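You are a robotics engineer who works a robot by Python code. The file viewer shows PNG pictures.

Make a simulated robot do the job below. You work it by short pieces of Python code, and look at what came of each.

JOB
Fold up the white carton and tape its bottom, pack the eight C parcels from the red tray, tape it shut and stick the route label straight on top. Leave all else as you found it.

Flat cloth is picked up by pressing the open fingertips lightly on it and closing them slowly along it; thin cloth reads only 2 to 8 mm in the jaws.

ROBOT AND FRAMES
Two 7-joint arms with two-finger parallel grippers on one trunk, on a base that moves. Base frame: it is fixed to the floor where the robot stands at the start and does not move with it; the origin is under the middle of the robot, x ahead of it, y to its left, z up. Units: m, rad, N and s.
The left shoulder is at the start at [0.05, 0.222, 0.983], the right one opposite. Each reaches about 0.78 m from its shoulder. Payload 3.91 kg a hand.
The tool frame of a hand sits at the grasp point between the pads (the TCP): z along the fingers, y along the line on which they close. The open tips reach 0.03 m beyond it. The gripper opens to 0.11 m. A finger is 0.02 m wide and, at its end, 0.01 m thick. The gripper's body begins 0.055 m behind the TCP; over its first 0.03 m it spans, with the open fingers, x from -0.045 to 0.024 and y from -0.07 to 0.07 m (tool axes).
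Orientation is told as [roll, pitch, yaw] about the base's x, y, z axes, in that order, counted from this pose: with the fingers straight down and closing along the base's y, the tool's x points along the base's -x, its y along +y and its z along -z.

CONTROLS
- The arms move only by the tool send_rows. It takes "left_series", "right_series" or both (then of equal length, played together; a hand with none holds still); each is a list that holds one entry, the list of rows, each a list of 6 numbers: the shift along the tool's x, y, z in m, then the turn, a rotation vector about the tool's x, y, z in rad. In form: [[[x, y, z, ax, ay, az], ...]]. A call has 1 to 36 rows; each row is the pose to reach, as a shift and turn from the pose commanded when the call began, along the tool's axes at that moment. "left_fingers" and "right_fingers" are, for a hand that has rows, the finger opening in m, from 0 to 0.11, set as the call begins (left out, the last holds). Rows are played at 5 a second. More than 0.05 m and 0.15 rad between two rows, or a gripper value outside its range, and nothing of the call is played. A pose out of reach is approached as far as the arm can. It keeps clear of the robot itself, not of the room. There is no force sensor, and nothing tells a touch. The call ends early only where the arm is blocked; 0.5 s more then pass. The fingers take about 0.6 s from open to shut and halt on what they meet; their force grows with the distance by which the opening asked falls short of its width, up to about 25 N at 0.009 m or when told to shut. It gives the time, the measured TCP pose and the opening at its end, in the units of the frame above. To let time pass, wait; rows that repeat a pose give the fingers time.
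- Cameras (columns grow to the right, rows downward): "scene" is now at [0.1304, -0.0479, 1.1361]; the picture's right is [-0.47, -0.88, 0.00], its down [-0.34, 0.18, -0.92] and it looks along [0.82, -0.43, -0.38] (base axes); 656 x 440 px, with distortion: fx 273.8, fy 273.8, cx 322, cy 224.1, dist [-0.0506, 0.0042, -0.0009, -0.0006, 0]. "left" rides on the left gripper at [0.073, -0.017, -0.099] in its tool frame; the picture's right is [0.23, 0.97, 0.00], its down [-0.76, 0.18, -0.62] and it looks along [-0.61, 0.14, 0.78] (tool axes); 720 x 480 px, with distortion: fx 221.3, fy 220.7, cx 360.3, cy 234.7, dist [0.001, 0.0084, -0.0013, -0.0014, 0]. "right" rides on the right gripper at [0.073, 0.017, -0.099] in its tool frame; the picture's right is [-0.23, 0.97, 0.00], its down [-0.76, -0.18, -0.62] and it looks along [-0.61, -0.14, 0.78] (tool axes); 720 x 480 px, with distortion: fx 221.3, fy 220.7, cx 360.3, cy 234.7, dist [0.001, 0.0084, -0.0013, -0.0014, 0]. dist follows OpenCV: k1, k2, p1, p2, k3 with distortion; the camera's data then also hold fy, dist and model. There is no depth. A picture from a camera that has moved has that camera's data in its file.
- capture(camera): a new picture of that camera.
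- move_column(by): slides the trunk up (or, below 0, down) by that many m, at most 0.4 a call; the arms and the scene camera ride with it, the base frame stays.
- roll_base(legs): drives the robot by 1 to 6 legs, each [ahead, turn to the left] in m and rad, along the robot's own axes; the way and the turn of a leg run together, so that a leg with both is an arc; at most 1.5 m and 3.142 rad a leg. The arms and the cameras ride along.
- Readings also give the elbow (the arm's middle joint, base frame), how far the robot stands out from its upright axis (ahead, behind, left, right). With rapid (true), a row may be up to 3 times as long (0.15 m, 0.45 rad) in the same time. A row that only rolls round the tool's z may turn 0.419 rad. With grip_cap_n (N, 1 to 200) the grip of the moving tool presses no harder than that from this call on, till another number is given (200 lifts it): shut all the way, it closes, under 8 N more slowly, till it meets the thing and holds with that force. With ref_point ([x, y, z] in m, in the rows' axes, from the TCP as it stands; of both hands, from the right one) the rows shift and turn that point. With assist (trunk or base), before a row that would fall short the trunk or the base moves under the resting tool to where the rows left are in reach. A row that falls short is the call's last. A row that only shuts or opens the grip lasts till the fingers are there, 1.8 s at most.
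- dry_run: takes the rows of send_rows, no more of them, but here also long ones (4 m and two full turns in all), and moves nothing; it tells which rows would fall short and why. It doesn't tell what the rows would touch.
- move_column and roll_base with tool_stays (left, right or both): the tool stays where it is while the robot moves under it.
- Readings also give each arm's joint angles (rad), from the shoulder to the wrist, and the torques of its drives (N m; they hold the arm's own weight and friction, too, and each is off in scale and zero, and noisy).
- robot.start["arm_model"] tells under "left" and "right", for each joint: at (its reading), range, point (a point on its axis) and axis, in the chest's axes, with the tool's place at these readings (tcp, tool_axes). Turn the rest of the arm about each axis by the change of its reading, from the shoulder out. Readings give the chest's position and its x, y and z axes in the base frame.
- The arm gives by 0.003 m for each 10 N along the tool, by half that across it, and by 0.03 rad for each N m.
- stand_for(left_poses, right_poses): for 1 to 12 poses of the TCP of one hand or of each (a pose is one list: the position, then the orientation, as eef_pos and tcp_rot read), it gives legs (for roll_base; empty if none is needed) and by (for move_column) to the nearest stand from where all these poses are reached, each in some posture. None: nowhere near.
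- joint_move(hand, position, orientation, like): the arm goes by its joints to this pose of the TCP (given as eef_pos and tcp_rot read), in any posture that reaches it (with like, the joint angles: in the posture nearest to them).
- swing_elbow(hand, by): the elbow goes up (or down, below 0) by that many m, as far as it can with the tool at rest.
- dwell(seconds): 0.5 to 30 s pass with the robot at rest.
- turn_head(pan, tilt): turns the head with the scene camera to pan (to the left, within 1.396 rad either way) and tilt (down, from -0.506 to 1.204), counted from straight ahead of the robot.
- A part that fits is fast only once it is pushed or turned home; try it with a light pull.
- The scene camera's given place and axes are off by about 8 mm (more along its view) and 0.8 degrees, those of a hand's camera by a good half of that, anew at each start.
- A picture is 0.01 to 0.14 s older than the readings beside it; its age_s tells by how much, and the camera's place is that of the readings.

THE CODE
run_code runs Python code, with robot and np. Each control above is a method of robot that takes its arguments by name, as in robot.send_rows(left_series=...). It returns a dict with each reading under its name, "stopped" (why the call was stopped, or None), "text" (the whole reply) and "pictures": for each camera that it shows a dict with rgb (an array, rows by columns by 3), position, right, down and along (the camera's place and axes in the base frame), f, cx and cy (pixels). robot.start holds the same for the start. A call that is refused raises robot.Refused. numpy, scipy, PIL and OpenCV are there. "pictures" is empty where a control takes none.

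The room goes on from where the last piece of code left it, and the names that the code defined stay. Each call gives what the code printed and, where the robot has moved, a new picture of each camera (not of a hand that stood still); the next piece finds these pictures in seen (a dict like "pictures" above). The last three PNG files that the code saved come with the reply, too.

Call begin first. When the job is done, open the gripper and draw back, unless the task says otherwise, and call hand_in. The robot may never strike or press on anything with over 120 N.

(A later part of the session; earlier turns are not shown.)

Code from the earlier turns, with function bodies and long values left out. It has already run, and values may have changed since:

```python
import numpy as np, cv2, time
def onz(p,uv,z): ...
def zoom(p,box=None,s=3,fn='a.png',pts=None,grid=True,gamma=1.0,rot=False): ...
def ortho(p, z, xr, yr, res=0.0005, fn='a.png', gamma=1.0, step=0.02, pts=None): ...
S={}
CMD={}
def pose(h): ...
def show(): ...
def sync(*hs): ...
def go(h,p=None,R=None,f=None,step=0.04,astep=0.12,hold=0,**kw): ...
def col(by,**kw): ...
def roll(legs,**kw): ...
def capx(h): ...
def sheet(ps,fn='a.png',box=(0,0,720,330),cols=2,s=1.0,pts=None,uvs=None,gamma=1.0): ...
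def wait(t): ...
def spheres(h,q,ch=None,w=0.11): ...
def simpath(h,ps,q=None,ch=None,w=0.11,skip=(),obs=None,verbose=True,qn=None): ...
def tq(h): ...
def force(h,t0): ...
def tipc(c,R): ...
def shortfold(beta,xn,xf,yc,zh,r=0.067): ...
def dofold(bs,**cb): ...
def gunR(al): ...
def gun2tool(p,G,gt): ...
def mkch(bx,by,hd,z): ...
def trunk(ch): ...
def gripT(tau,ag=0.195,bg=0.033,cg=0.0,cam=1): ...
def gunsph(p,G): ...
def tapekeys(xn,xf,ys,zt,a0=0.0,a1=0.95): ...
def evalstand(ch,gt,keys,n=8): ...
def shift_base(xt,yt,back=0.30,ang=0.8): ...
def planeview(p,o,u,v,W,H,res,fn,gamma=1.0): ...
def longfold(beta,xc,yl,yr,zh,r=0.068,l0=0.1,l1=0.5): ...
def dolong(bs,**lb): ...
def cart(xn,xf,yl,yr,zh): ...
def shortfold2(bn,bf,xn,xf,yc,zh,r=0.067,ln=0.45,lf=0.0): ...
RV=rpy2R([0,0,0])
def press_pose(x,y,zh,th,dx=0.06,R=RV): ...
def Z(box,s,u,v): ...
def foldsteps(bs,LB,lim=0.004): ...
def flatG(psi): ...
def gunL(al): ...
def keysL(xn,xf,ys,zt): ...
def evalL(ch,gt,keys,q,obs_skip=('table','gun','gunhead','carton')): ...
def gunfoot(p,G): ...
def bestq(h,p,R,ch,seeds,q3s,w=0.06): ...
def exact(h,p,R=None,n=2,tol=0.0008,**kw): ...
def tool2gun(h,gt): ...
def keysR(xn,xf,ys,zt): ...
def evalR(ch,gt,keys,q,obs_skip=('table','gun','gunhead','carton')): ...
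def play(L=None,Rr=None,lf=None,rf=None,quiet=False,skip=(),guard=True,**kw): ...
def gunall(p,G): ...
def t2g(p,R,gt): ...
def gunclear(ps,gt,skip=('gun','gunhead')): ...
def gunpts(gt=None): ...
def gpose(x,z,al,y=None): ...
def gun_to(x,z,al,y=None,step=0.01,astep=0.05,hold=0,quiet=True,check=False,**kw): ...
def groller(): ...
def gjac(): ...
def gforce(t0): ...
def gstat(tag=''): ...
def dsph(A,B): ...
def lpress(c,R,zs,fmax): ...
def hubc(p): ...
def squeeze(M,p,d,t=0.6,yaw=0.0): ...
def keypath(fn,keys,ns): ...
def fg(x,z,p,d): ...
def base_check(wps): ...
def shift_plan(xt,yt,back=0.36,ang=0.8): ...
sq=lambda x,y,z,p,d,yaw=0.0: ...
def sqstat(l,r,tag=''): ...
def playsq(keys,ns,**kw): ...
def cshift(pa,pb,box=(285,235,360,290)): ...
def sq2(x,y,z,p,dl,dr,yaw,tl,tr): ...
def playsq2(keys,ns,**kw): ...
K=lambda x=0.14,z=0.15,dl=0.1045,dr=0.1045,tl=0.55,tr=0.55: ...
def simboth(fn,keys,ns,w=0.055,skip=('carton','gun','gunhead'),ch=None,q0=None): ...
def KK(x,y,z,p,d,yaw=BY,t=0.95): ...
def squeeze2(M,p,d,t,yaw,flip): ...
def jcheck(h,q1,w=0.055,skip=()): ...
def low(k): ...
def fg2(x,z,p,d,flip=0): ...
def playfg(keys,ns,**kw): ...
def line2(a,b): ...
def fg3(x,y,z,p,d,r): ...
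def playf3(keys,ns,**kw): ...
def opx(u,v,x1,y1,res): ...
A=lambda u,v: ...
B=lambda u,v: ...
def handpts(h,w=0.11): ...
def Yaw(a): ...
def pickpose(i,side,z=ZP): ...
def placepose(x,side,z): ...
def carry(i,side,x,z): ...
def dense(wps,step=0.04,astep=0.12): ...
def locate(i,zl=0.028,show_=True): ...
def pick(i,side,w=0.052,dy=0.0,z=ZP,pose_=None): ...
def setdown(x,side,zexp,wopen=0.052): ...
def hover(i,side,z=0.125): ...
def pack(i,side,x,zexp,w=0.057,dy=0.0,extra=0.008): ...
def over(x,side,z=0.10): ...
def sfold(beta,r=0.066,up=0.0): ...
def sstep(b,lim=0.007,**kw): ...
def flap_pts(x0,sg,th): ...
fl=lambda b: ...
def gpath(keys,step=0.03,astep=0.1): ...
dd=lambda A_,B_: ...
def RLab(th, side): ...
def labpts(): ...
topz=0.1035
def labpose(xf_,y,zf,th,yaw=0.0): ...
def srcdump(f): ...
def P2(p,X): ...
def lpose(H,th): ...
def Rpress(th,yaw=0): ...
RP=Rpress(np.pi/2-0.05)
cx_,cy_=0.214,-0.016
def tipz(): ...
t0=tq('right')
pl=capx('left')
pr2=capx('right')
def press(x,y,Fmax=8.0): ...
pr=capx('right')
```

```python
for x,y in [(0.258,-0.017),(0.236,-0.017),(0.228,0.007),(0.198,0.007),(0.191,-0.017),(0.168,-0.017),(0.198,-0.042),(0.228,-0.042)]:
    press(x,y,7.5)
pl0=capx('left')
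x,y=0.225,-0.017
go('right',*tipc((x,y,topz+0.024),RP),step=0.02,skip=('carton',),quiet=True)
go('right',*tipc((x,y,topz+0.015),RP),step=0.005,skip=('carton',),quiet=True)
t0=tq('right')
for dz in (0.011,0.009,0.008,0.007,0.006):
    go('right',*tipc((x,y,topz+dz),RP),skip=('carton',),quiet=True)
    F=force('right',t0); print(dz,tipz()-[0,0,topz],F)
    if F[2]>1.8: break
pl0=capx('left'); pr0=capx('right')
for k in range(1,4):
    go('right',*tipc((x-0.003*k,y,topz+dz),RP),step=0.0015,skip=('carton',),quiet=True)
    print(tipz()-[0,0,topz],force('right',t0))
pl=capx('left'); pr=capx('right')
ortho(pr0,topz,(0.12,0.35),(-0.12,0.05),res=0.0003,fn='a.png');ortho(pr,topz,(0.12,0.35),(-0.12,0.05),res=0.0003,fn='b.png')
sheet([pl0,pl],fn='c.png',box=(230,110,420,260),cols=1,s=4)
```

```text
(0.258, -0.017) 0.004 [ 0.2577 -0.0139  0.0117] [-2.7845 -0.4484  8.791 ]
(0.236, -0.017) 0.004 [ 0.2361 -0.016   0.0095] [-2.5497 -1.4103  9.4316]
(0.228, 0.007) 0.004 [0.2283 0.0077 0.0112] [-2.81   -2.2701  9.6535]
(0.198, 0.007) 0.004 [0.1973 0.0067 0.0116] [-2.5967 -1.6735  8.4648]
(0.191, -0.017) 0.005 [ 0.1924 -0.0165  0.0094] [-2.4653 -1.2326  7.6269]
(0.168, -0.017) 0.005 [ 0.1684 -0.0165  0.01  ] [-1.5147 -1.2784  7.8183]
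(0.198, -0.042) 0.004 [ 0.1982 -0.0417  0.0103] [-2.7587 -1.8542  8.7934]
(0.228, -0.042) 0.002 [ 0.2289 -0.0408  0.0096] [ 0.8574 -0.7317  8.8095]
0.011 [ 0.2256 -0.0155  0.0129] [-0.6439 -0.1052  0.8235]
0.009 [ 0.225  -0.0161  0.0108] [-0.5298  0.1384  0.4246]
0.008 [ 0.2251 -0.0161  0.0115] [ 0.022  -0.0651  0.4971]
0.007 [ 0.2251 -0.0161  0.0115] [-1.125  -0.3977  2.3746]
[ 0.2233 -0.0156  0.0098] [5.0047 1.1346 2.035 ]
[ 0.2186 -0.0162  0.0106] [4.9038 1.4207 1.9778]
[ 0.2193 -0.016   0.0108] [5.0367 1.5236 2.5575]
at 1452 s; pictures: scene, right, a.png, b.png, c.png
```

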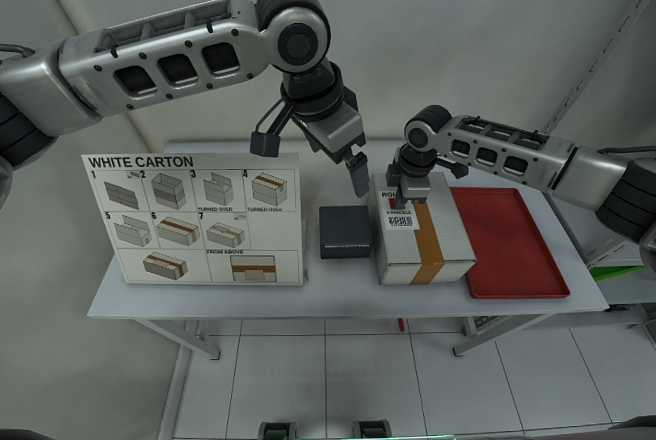

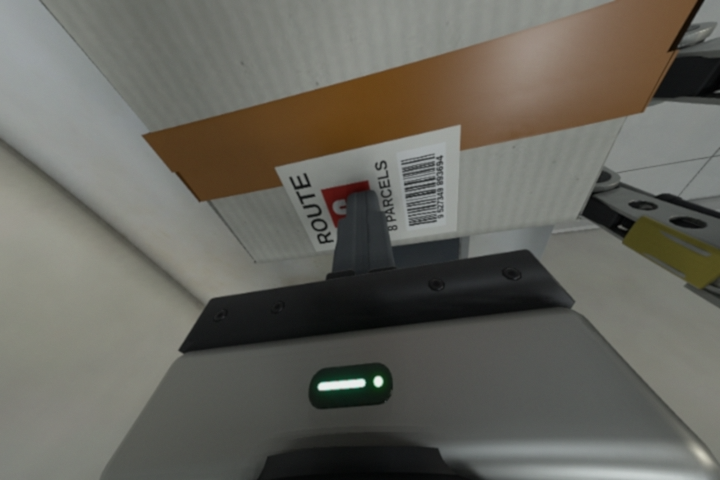

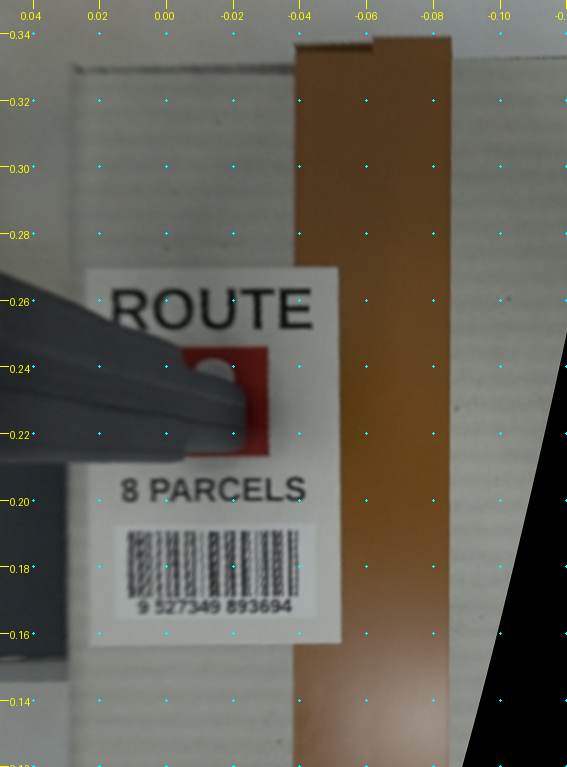

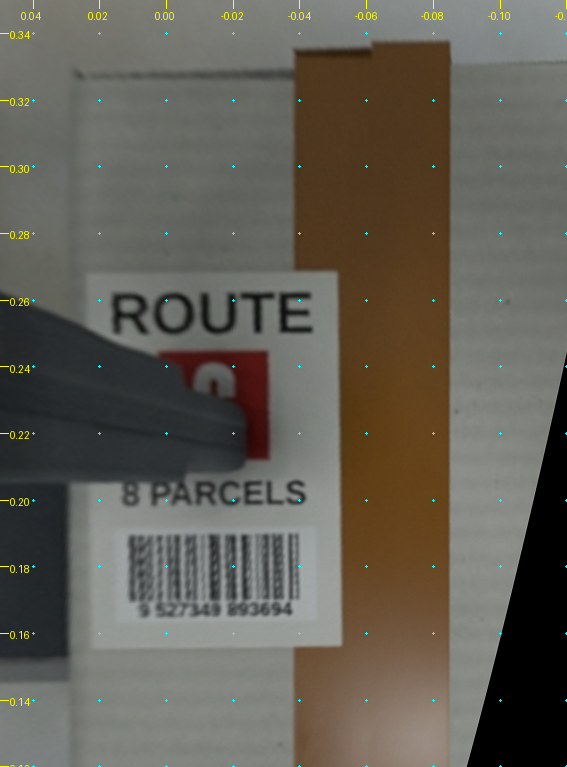

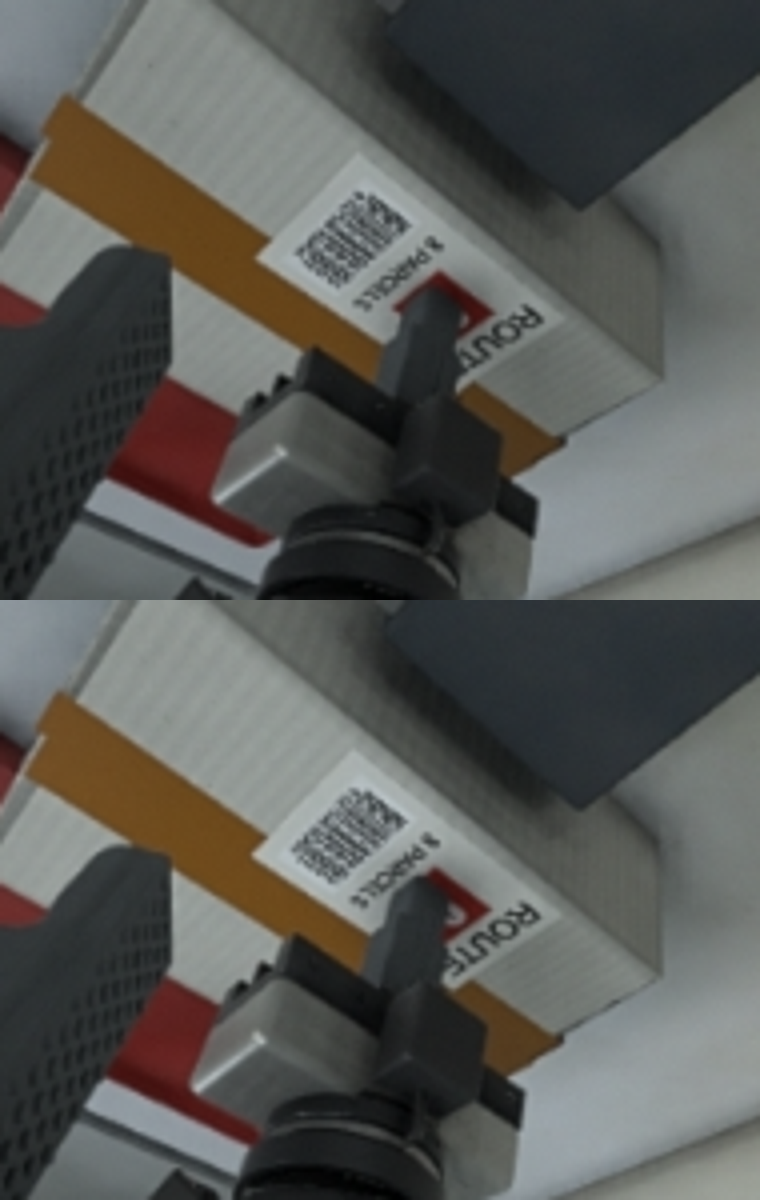

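```python
go('right',*tipc((x-0.007,y,topz+0.03),RP),step=0.008,skip=('carton',),quiet=True)
go('right',*tipc((0.20,0.0,topz+0.10),RP),skip=('carton',))
go('right',np.array([0.19,-0.02,0.25]),Rpress(1.3),f=0.11)
pr=capx('right'); ortho(pr,topz,(0.05,0.36),(-0.18,0.05),res=0.0003,fn='b.png')
```

```text
right at [ 0.2003 -0.0003  0.2241] rpy [-0.052  0.     1.57 ] err mm [ 1.2 -0.3  1.6] rot [-0.    -0.002 -0.001] w 0.0
right at [ 0.1899 -0.0182  0.2511] rpy [-0.271 -0.001  1.573] err mm [-0.1  1.8  1.1] rot [ 0.001 -0.     0.002] w 0.1094
at 1455 s; pictures: scene, right, b.png
```

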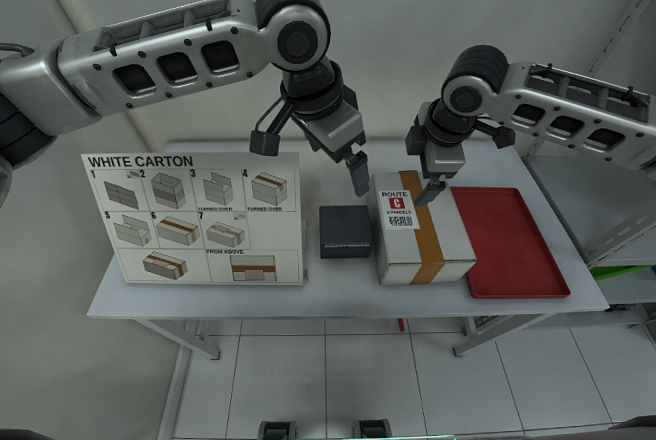

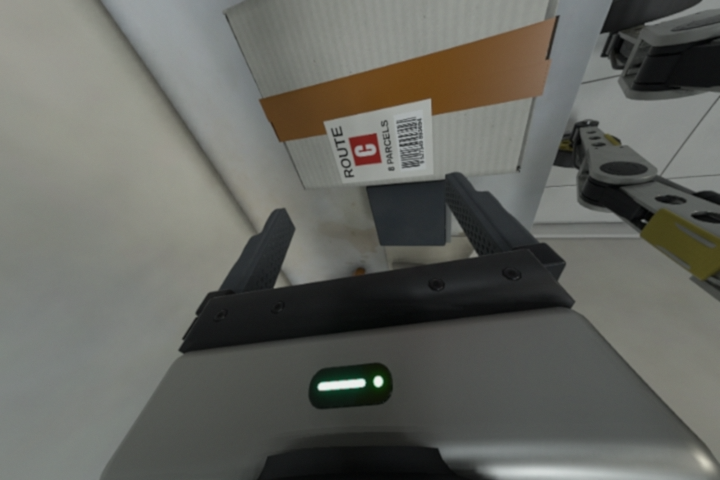

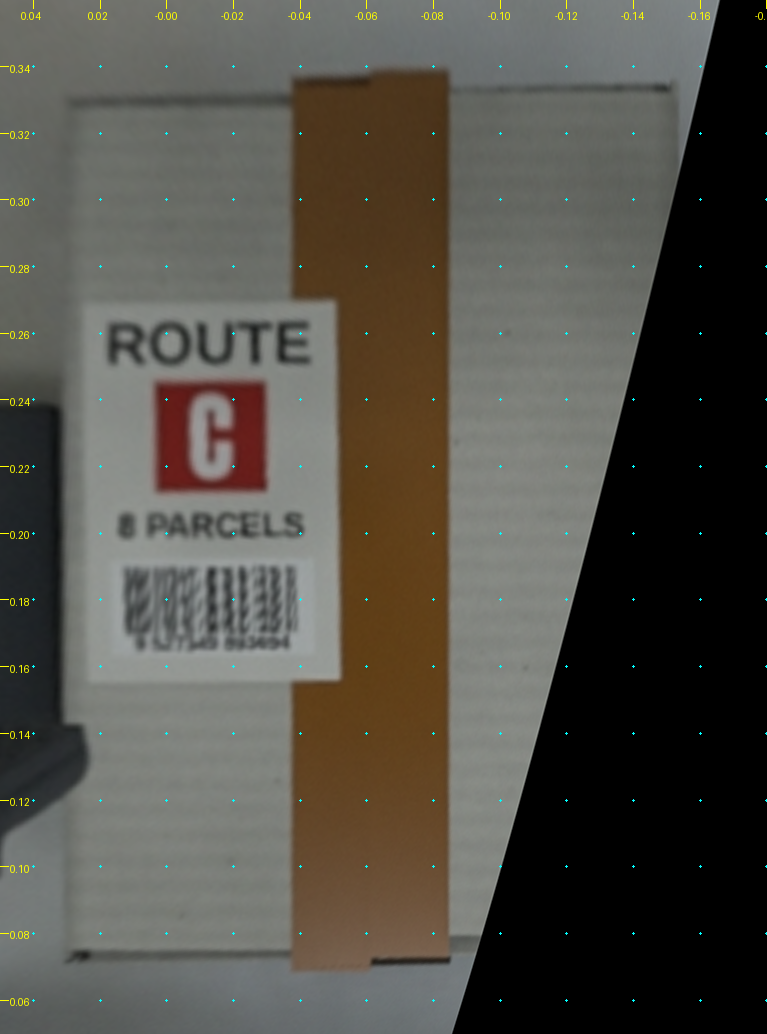

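```python
go('right',np.array([0.10,-0.16,0.32]),Rpress(1.2))
go('left',np.array([0.08,0.20,0.38]),CMD['left'][1])
col(0.25); wait(.5); sync(); show()
ps=capx('scene'); zoom(ps,fn='a.png',s=2,grid=False)
st=robot.start['pictures']
from PIL import Image
Image.fromarray(st['scene']['rgb']).resize((1312,880)).save('b.png')
```

```text
right at [ 0.101  -0.1593  0.3212] rpy [-0.367 -0.003  1.574] err mm [1.  0.7 1.2] rot [0.003 0.004 0.003] w 0.1094
left at [0.0796 0.2    0.3826] rpy [-0.    -0.3   -0.999] err mm [-0.4  0.   2.6] rot [-0.001  0.002  0.   ] w 0.1101
left [0.0797 0.2002 0.3823] [-0.    -0.3   -0.999] w 0.1101 q [1.576, 0.564, -1.304, 2.059, 1.557, -1.543, 0.497] elb [0.0117 0.5233 0.492 ]
right [ 0.1001 -0.1592  0.3207] [-0.367 -0.001  1.572] w 0.1094 q [1.358, 1.407, -1.3, 2.215, 1.314, -1.384, -0.752] elb [-0.1838 -0.3522  0.477 ]
base [-0.3025  0.1558  0.001 ] chest [-0.2999  0.1601  0.486 ] travel [-0.482, 0.0] t 1459.5
at 1459 s; pictures: scene, right, left, a.png, b.png
```

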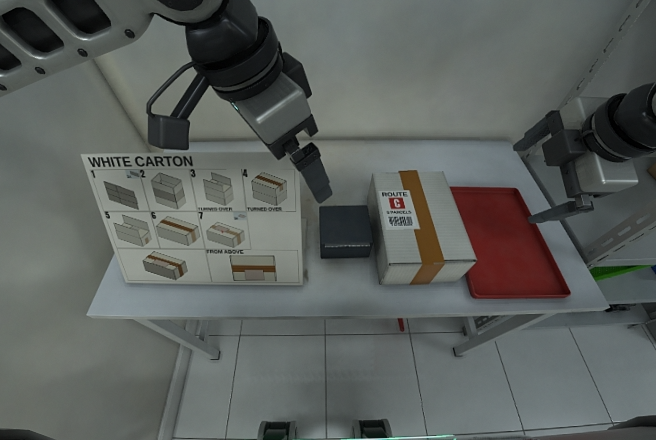

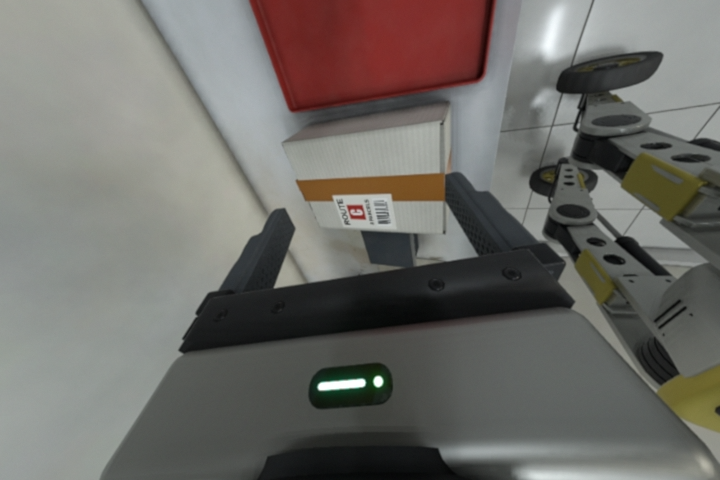

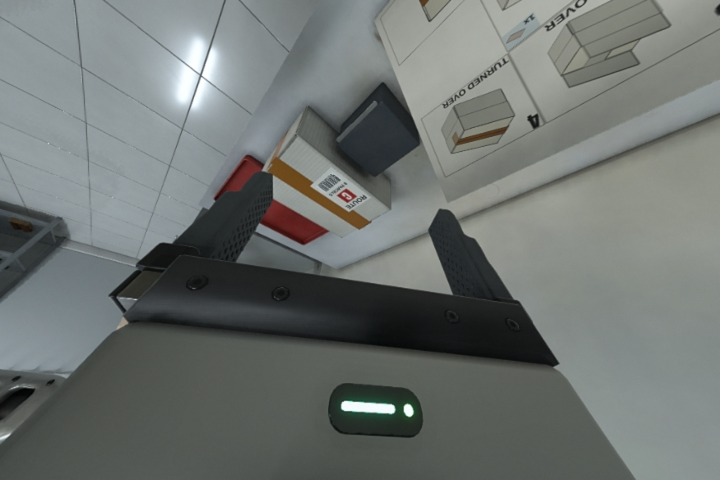

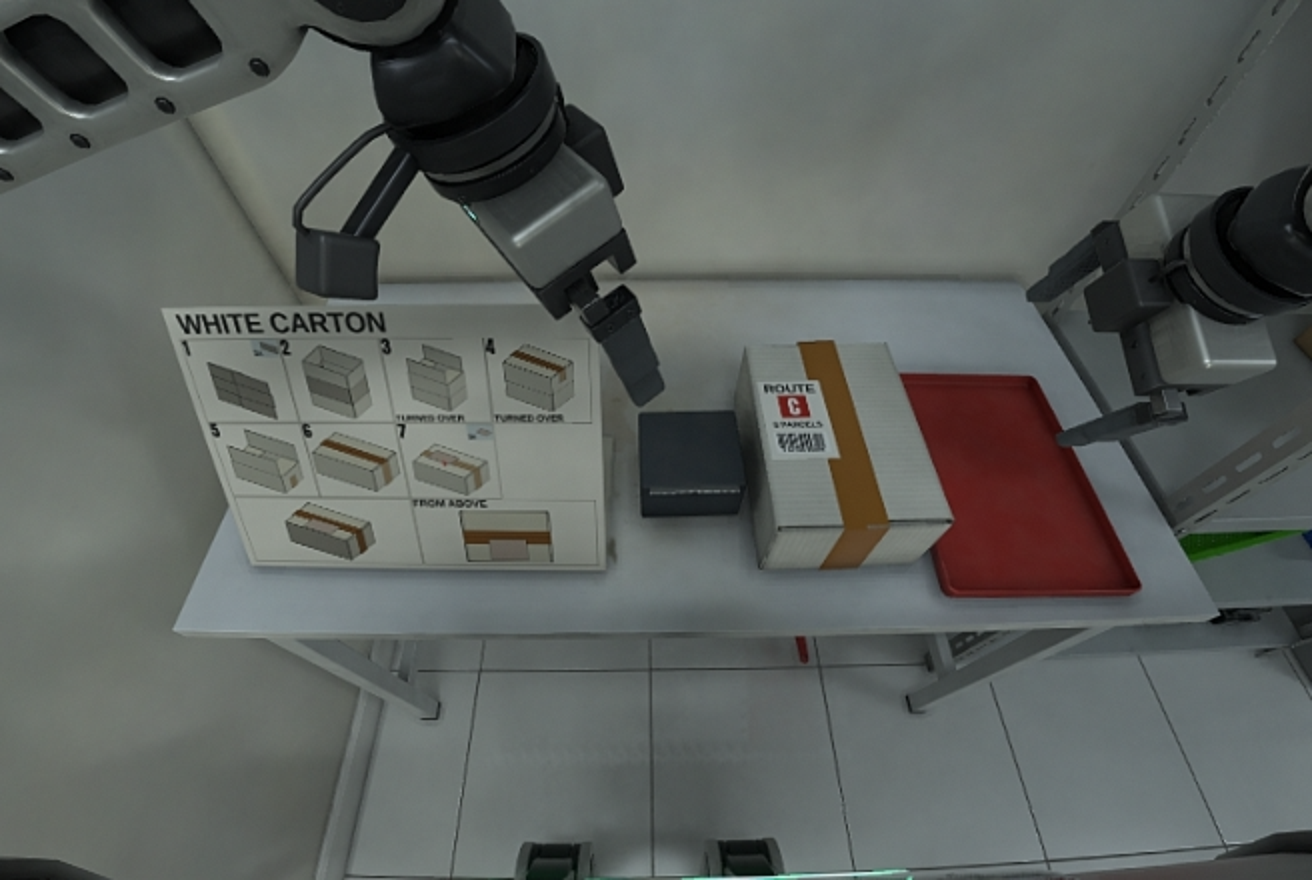

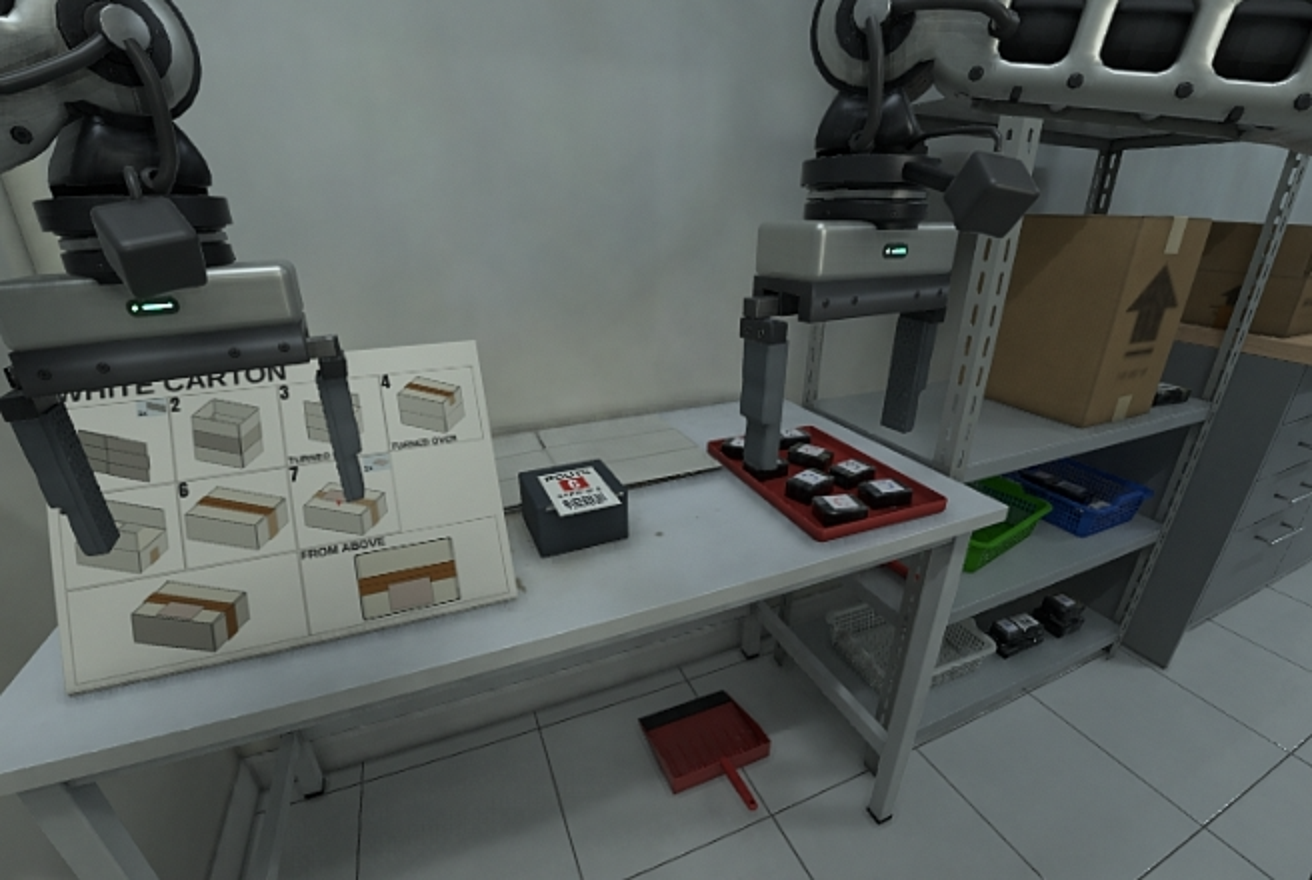

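```python
go('left',np.array([0.02,0.30,0.40]),CMD['left'][1])
tgt=(np.array([0.36,-0.03,0.30]),Rpress(1.25))
out=simpath('right',dense([CMD['right'],tgt]),w=0.11)
SL=spheres('left',np.array(S['left_joint angles']),w=0.11)
print('gap to left',min(dd(SL,spheres('right',q,w=0.11)) for q in out[0]))
go('right',*tgt)
pr=capx('right'); zoom(pr,box=(100,0,700,300),s=2,fn='a.png',grid=False)
```

```text
left at [0.0186 0.2996 0.4013] rpy [-0.    -0.3   -0.999] err mm [-1.4 -0.4  1.3] rot [0. 0. 0.] w 0.1101
right n 9 ikerr 0.000 margin 0.30 clear (0.148, 'carton', 8) q [ 1.47  0.35 -1.36  0.85  1.23 -1.35 -1.08]
gap to left 0.3086555490902215
right at [ 0.3597 -0.0298  0.3014] rpy [-0.328  0.003  1.573] err mm [-0.3  0.2  1.4] rot [-0.003 -0.007  0.002] w 0.1094
at 1464 s; pictures: scene, right, left, a.png
```

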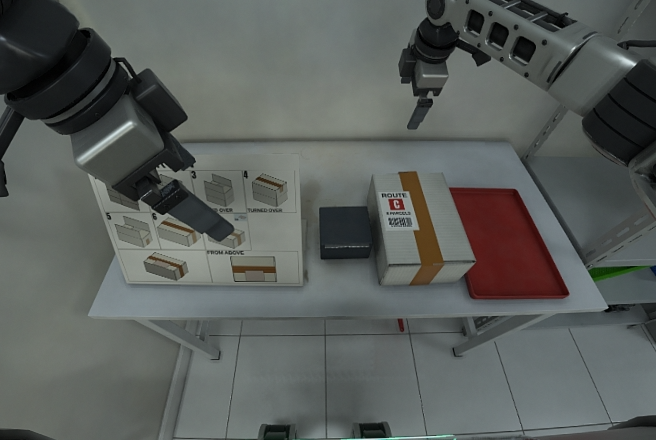

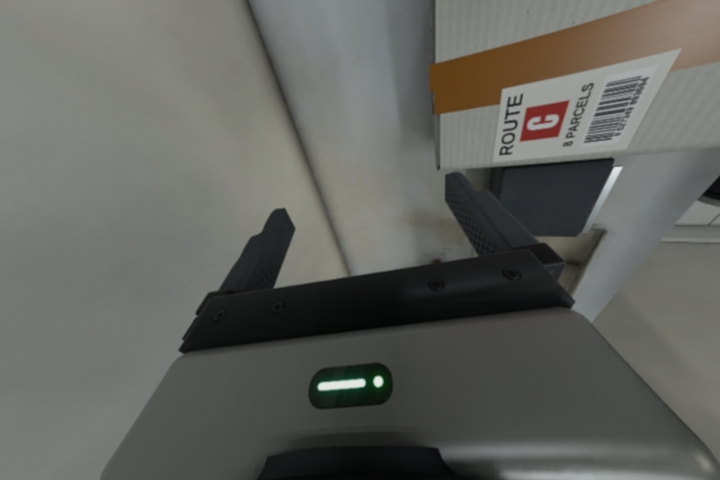

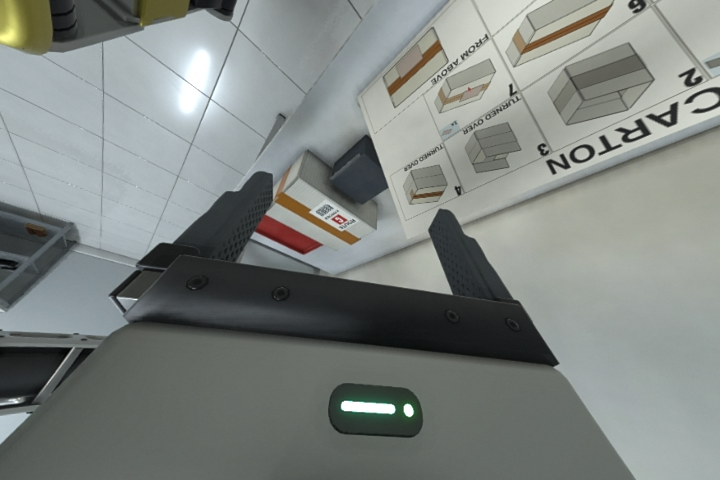

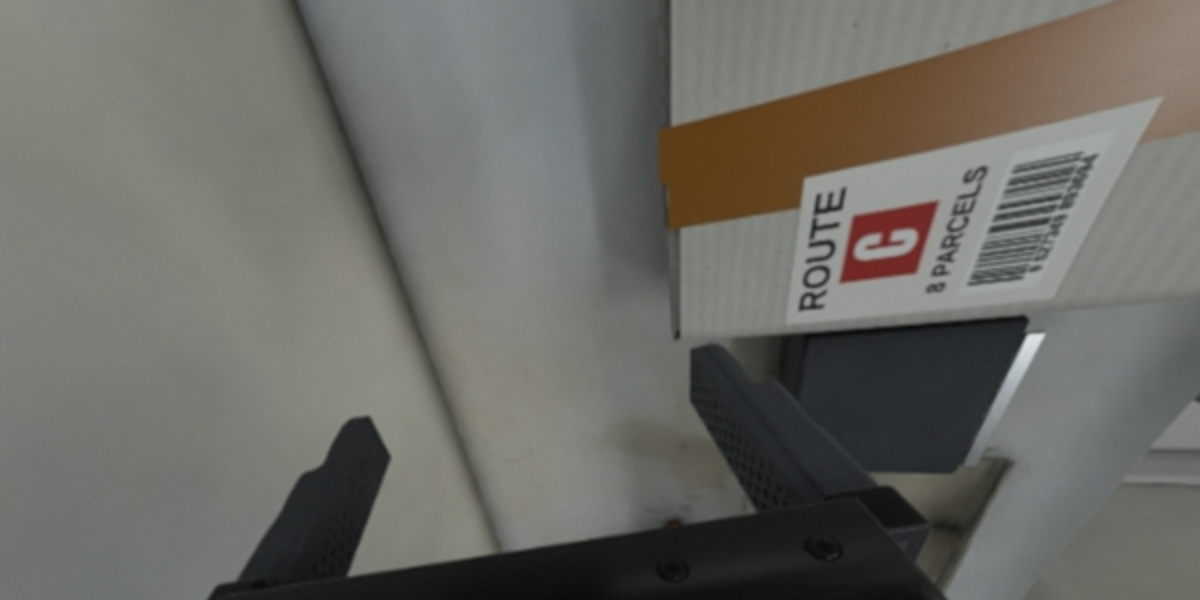

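```python
for p_,R_ in [(np.array([0.44,-0.0,0.20]),RV([0.45,0,0])@Rpress(1.3) if callable(RV) else None),(np.array([0.46,-0.02,0.22]),RV([0.45,0,0])@Rpress(1.15)),(np.array([0.42,-0.0,0.2]),RV([0.45,0,0])@Rpress(1.4))]:
    out=simpath('right',dense([CMD['right'],(p_,R_)]),w=0.11); print('cam',p_+R_@np.array([0.073,0.017,-0.099]))
```

```text
Traceback (most recent call last):
  File "code316", line 1, in <module>
    for p_,R_ in [(np.array([0.44,-0.0,0.20]),RV([0.45,0,0])@Rpress(1.3) if callable(RV) else None),(np.array([0.46,-0.02,0.22]),RV([0.45,0,0])@Rpress(1.15)),(np.array([0.42,-0.0,0.2]),RV([0.45,0,0])@Rpress(1.4))]:
                                                                                                                                 ~~^^^^^^^^^^^^
TypeError: 'numpy.ndarray' object is not callable
at 1464 s; pictures: none, as the robot has not moved
```

```python
from scipy.spatial.transform import Rotation as Rot_
rv=lambda v:Rot_.from_rotvec(v).as_matrix()
cands=[(np.array([0.44,-0.0,0.20]),rv([0.45,0,0])@Rpress(1.3)),(np.array([0.46,-0.02,0.22]),rv([0.45,0,0])@Rpress(1.15)),(np.array([0.42,-0.0,0.2]),rv([0.45,0,0])@Rpress(1.4))]
for p_,R_ in cands:
    out=simpath('right',dense([CMD['right'],(p_,R_)]),w=0.11); print('cam',p_+R_@np.array([0.073,0.017,-0.099]))
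```

```text
right n 5 ikerr 0.069 margin 0.00 clear (0.046, 'carton', 4) q [ 1.34  0.03 -1.26  0.03  1.76 -1.1  -1.68]
cam [ 0.3971 -0.1052  0.25  ]
right n 5 ikerr 0.060 margin 0.06 clear (0.061, 'carton', 4) q [ 1.34  0.09 -1.34  0.09  1.87 -0.96 -1.68]
cam [ 0.404  -0.122   0.2634]
right n 5 ikerr 0.064 margin 0.00 clear (0.055, 'carton', 4) q [ 1.35  0.04 -1.25  0.03  1.72 -1.21 -1.67]
cam [ 0.3864 -0.1069  0.2535]
at 1464 s; pictures: none, as the robot has not moved
```

```python
tgt=(np.array([0.34,0.03,0.28]),rv([0.45,0,0])@Rpress(1.2))
out=simpath('right',dense([CMD['right'],tgt]),w=0.11)
go('right',*tgt)
pr=capx('right'); zoom(pr,box=(100,0,700,300),s=2,fn='a.png',grid=False,pts=P2(pr,[[0.4011,0.3184,0.031],[0.4969,0.3492,0.031]]))
```

```text
right n 5 ikerr 0.000 margin 0.66 clear (0.129, 'carton', 4) q [ 1.28  0.47 -1.19  1.08  1.4  -1.11 -0.97]
right at [0.3413 0.0298 0.2802] rpy [-0.379 -0.443  1.572] err mm [ 1.3 -0.2  0.2] rot [-0.007 -0.007 -0.002] w 0.1094
at 1465 s; pictures: scene, right, a.png
```

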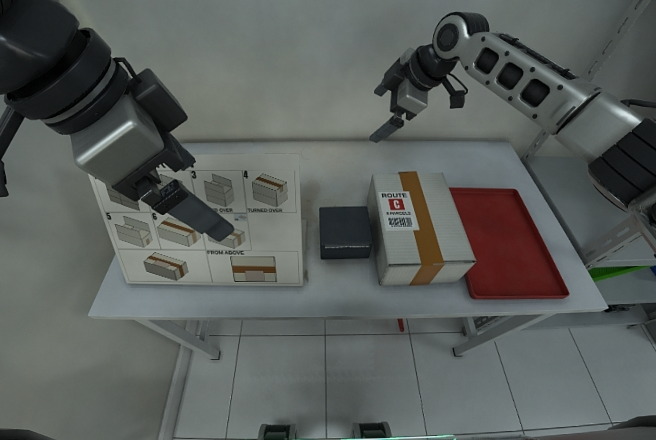

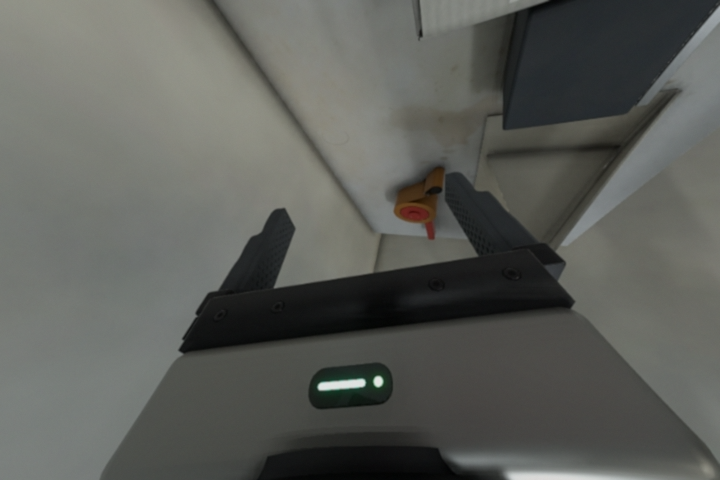

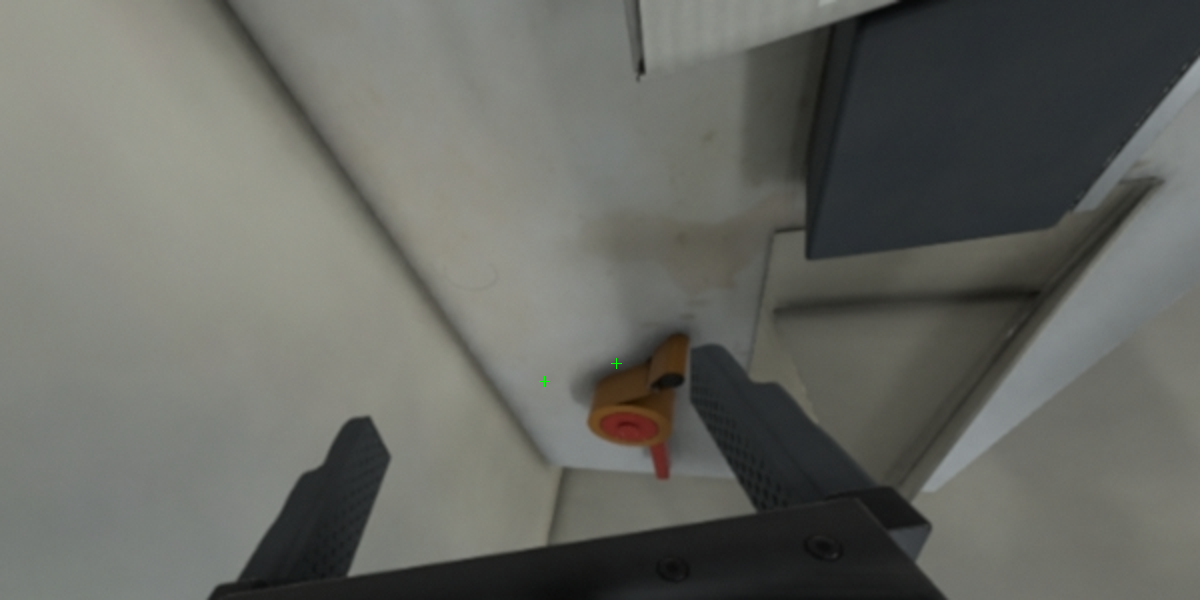

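```python
print('roll top centre',onz(pr,(414,213),0.058),'roller',onz(pr,(434,190),0.058),'handle end',onz(pr,(431,239),0.045))
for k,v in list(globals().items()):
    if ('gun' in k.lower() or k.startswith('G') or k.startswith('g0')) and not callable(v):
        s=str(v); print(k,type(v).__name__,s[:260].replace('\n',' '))
```

```text
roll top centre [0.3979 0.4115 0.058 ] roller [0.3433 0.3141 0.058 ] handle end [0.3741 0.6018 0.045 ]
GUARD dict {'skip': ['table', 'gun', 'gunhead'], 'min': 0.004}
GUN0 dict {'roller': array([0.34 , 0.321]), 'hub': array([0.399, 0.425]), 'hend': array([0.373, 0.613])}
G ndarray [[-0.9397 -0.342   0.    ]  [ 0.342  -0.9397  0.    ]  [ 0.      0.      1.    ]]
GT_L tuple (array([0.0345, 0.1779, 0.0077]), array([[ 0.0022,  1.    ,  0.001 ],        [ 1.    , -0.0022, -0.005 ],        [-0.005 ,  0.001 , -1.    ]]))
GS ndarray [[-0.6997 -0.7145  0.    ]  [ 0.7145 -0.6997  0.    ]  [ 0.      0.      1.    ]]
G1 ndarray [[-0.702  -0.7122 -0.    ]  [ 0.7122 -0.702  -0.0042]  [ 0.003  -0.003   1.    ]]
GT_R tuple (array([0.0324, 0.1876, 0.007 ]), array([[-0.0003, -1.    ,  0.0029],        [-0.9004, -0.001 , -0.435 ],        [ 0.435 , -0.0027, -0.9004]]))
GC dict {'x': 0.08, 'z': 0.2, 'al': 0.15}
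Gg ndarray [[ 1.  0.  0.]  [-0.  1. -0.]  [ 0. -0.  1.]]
at 1465 s; pictures: none, as the robot has not moved
```

```python
go('right',np.array([0.20,-0.08,0.32]),Rpress(1.2))
go('right',np.array([0.08,-0.16,0.34]),Rpress(1.15))
print(base_check([(-0.30,0.16,0),(-0.48,0.16,0)]))
roll([[-0.18,0.0]]); wait(2.0); sync(); show()
ps=capx('scene'); zoom(ps,fn='a.png',s=2,grid=False)
```

```text
right at [ 0.2004 -0.0808  0.3213] rpy [-0.38   0.002  1.57 ] err mm [ 0.4 -0.8  1.3] rot [-0.002 -0.009 -0.001] w 0.1094
right at [ 0.081  -0.1596  0.3415] rpy [-0.424  0.001  1.572] err mm [1.  0.4 1.5] rot [-0.001 -0.003  0.001] w 0.1094
(0.082, 'lwall', 'left', array([-0.3 ,  0.16,  0.  ]))
base [-0.4809  0.1601 -0.007 ]
left [-0.1607  0.299   0.4014] [ 0.002 -0.3   -1.   ] w 0.1101 q [1.585, 0.972, -1.175, 2.367, 1.747, -1.573, 0.421] elb [-0.2468  0.6169  0.4992]
right [-0.1009 -0.1598  0.3419] [-0.424  0.003  1.569] w 0.1094 q [1.319, 1.487, -1.203, 2.32, 1.321, -1.388, -0.728] elb [-0.3876 -0.3595  0.4862]
base [-0.4794  0.1554 -0.007 ] chest [-0.48    0.1597  0.489 ] travel [-0.482, 0.0] t 1471.7
at 1472 s; pictures: scene, right, left, a.png
```

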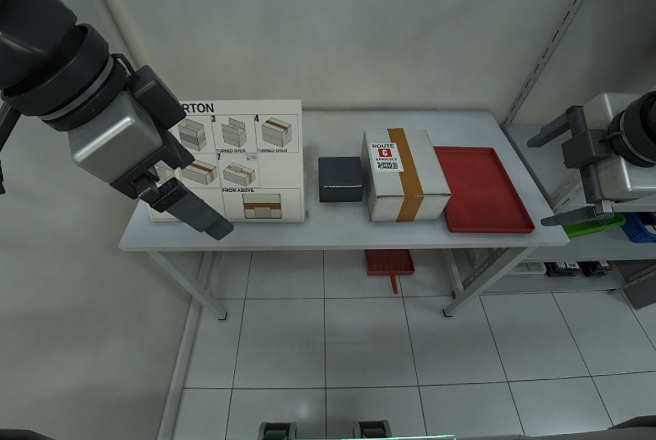

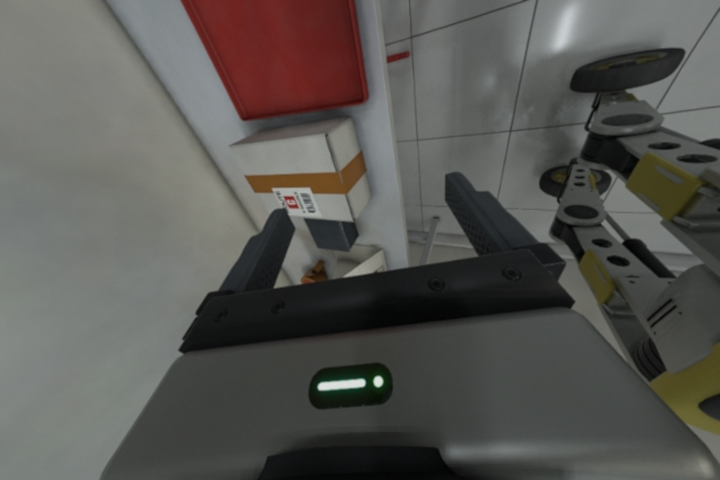

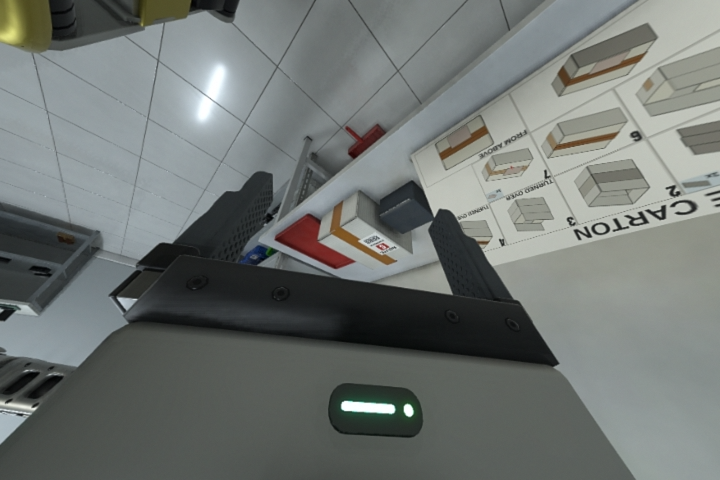

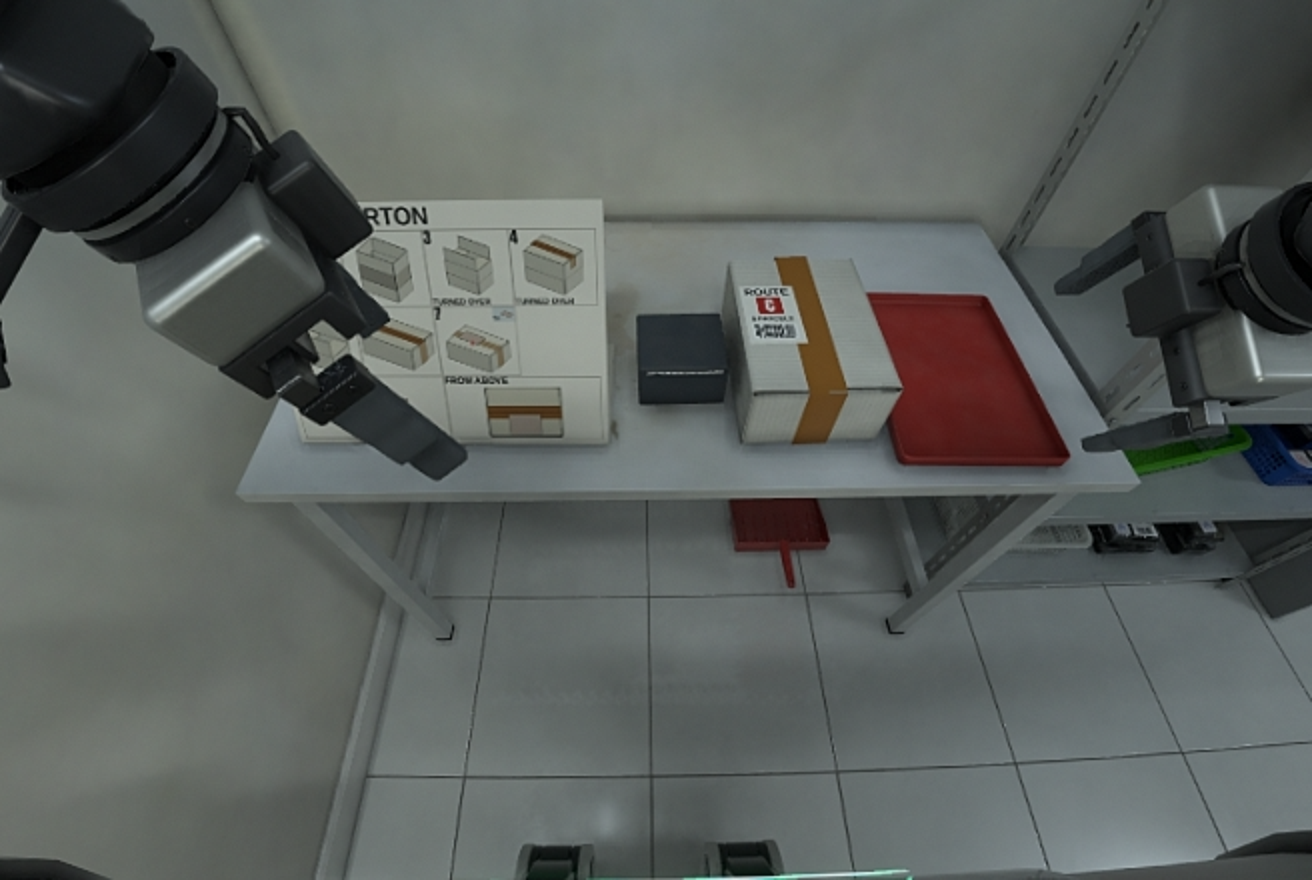

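Request:
hand_in()

```text
Handed in.
```

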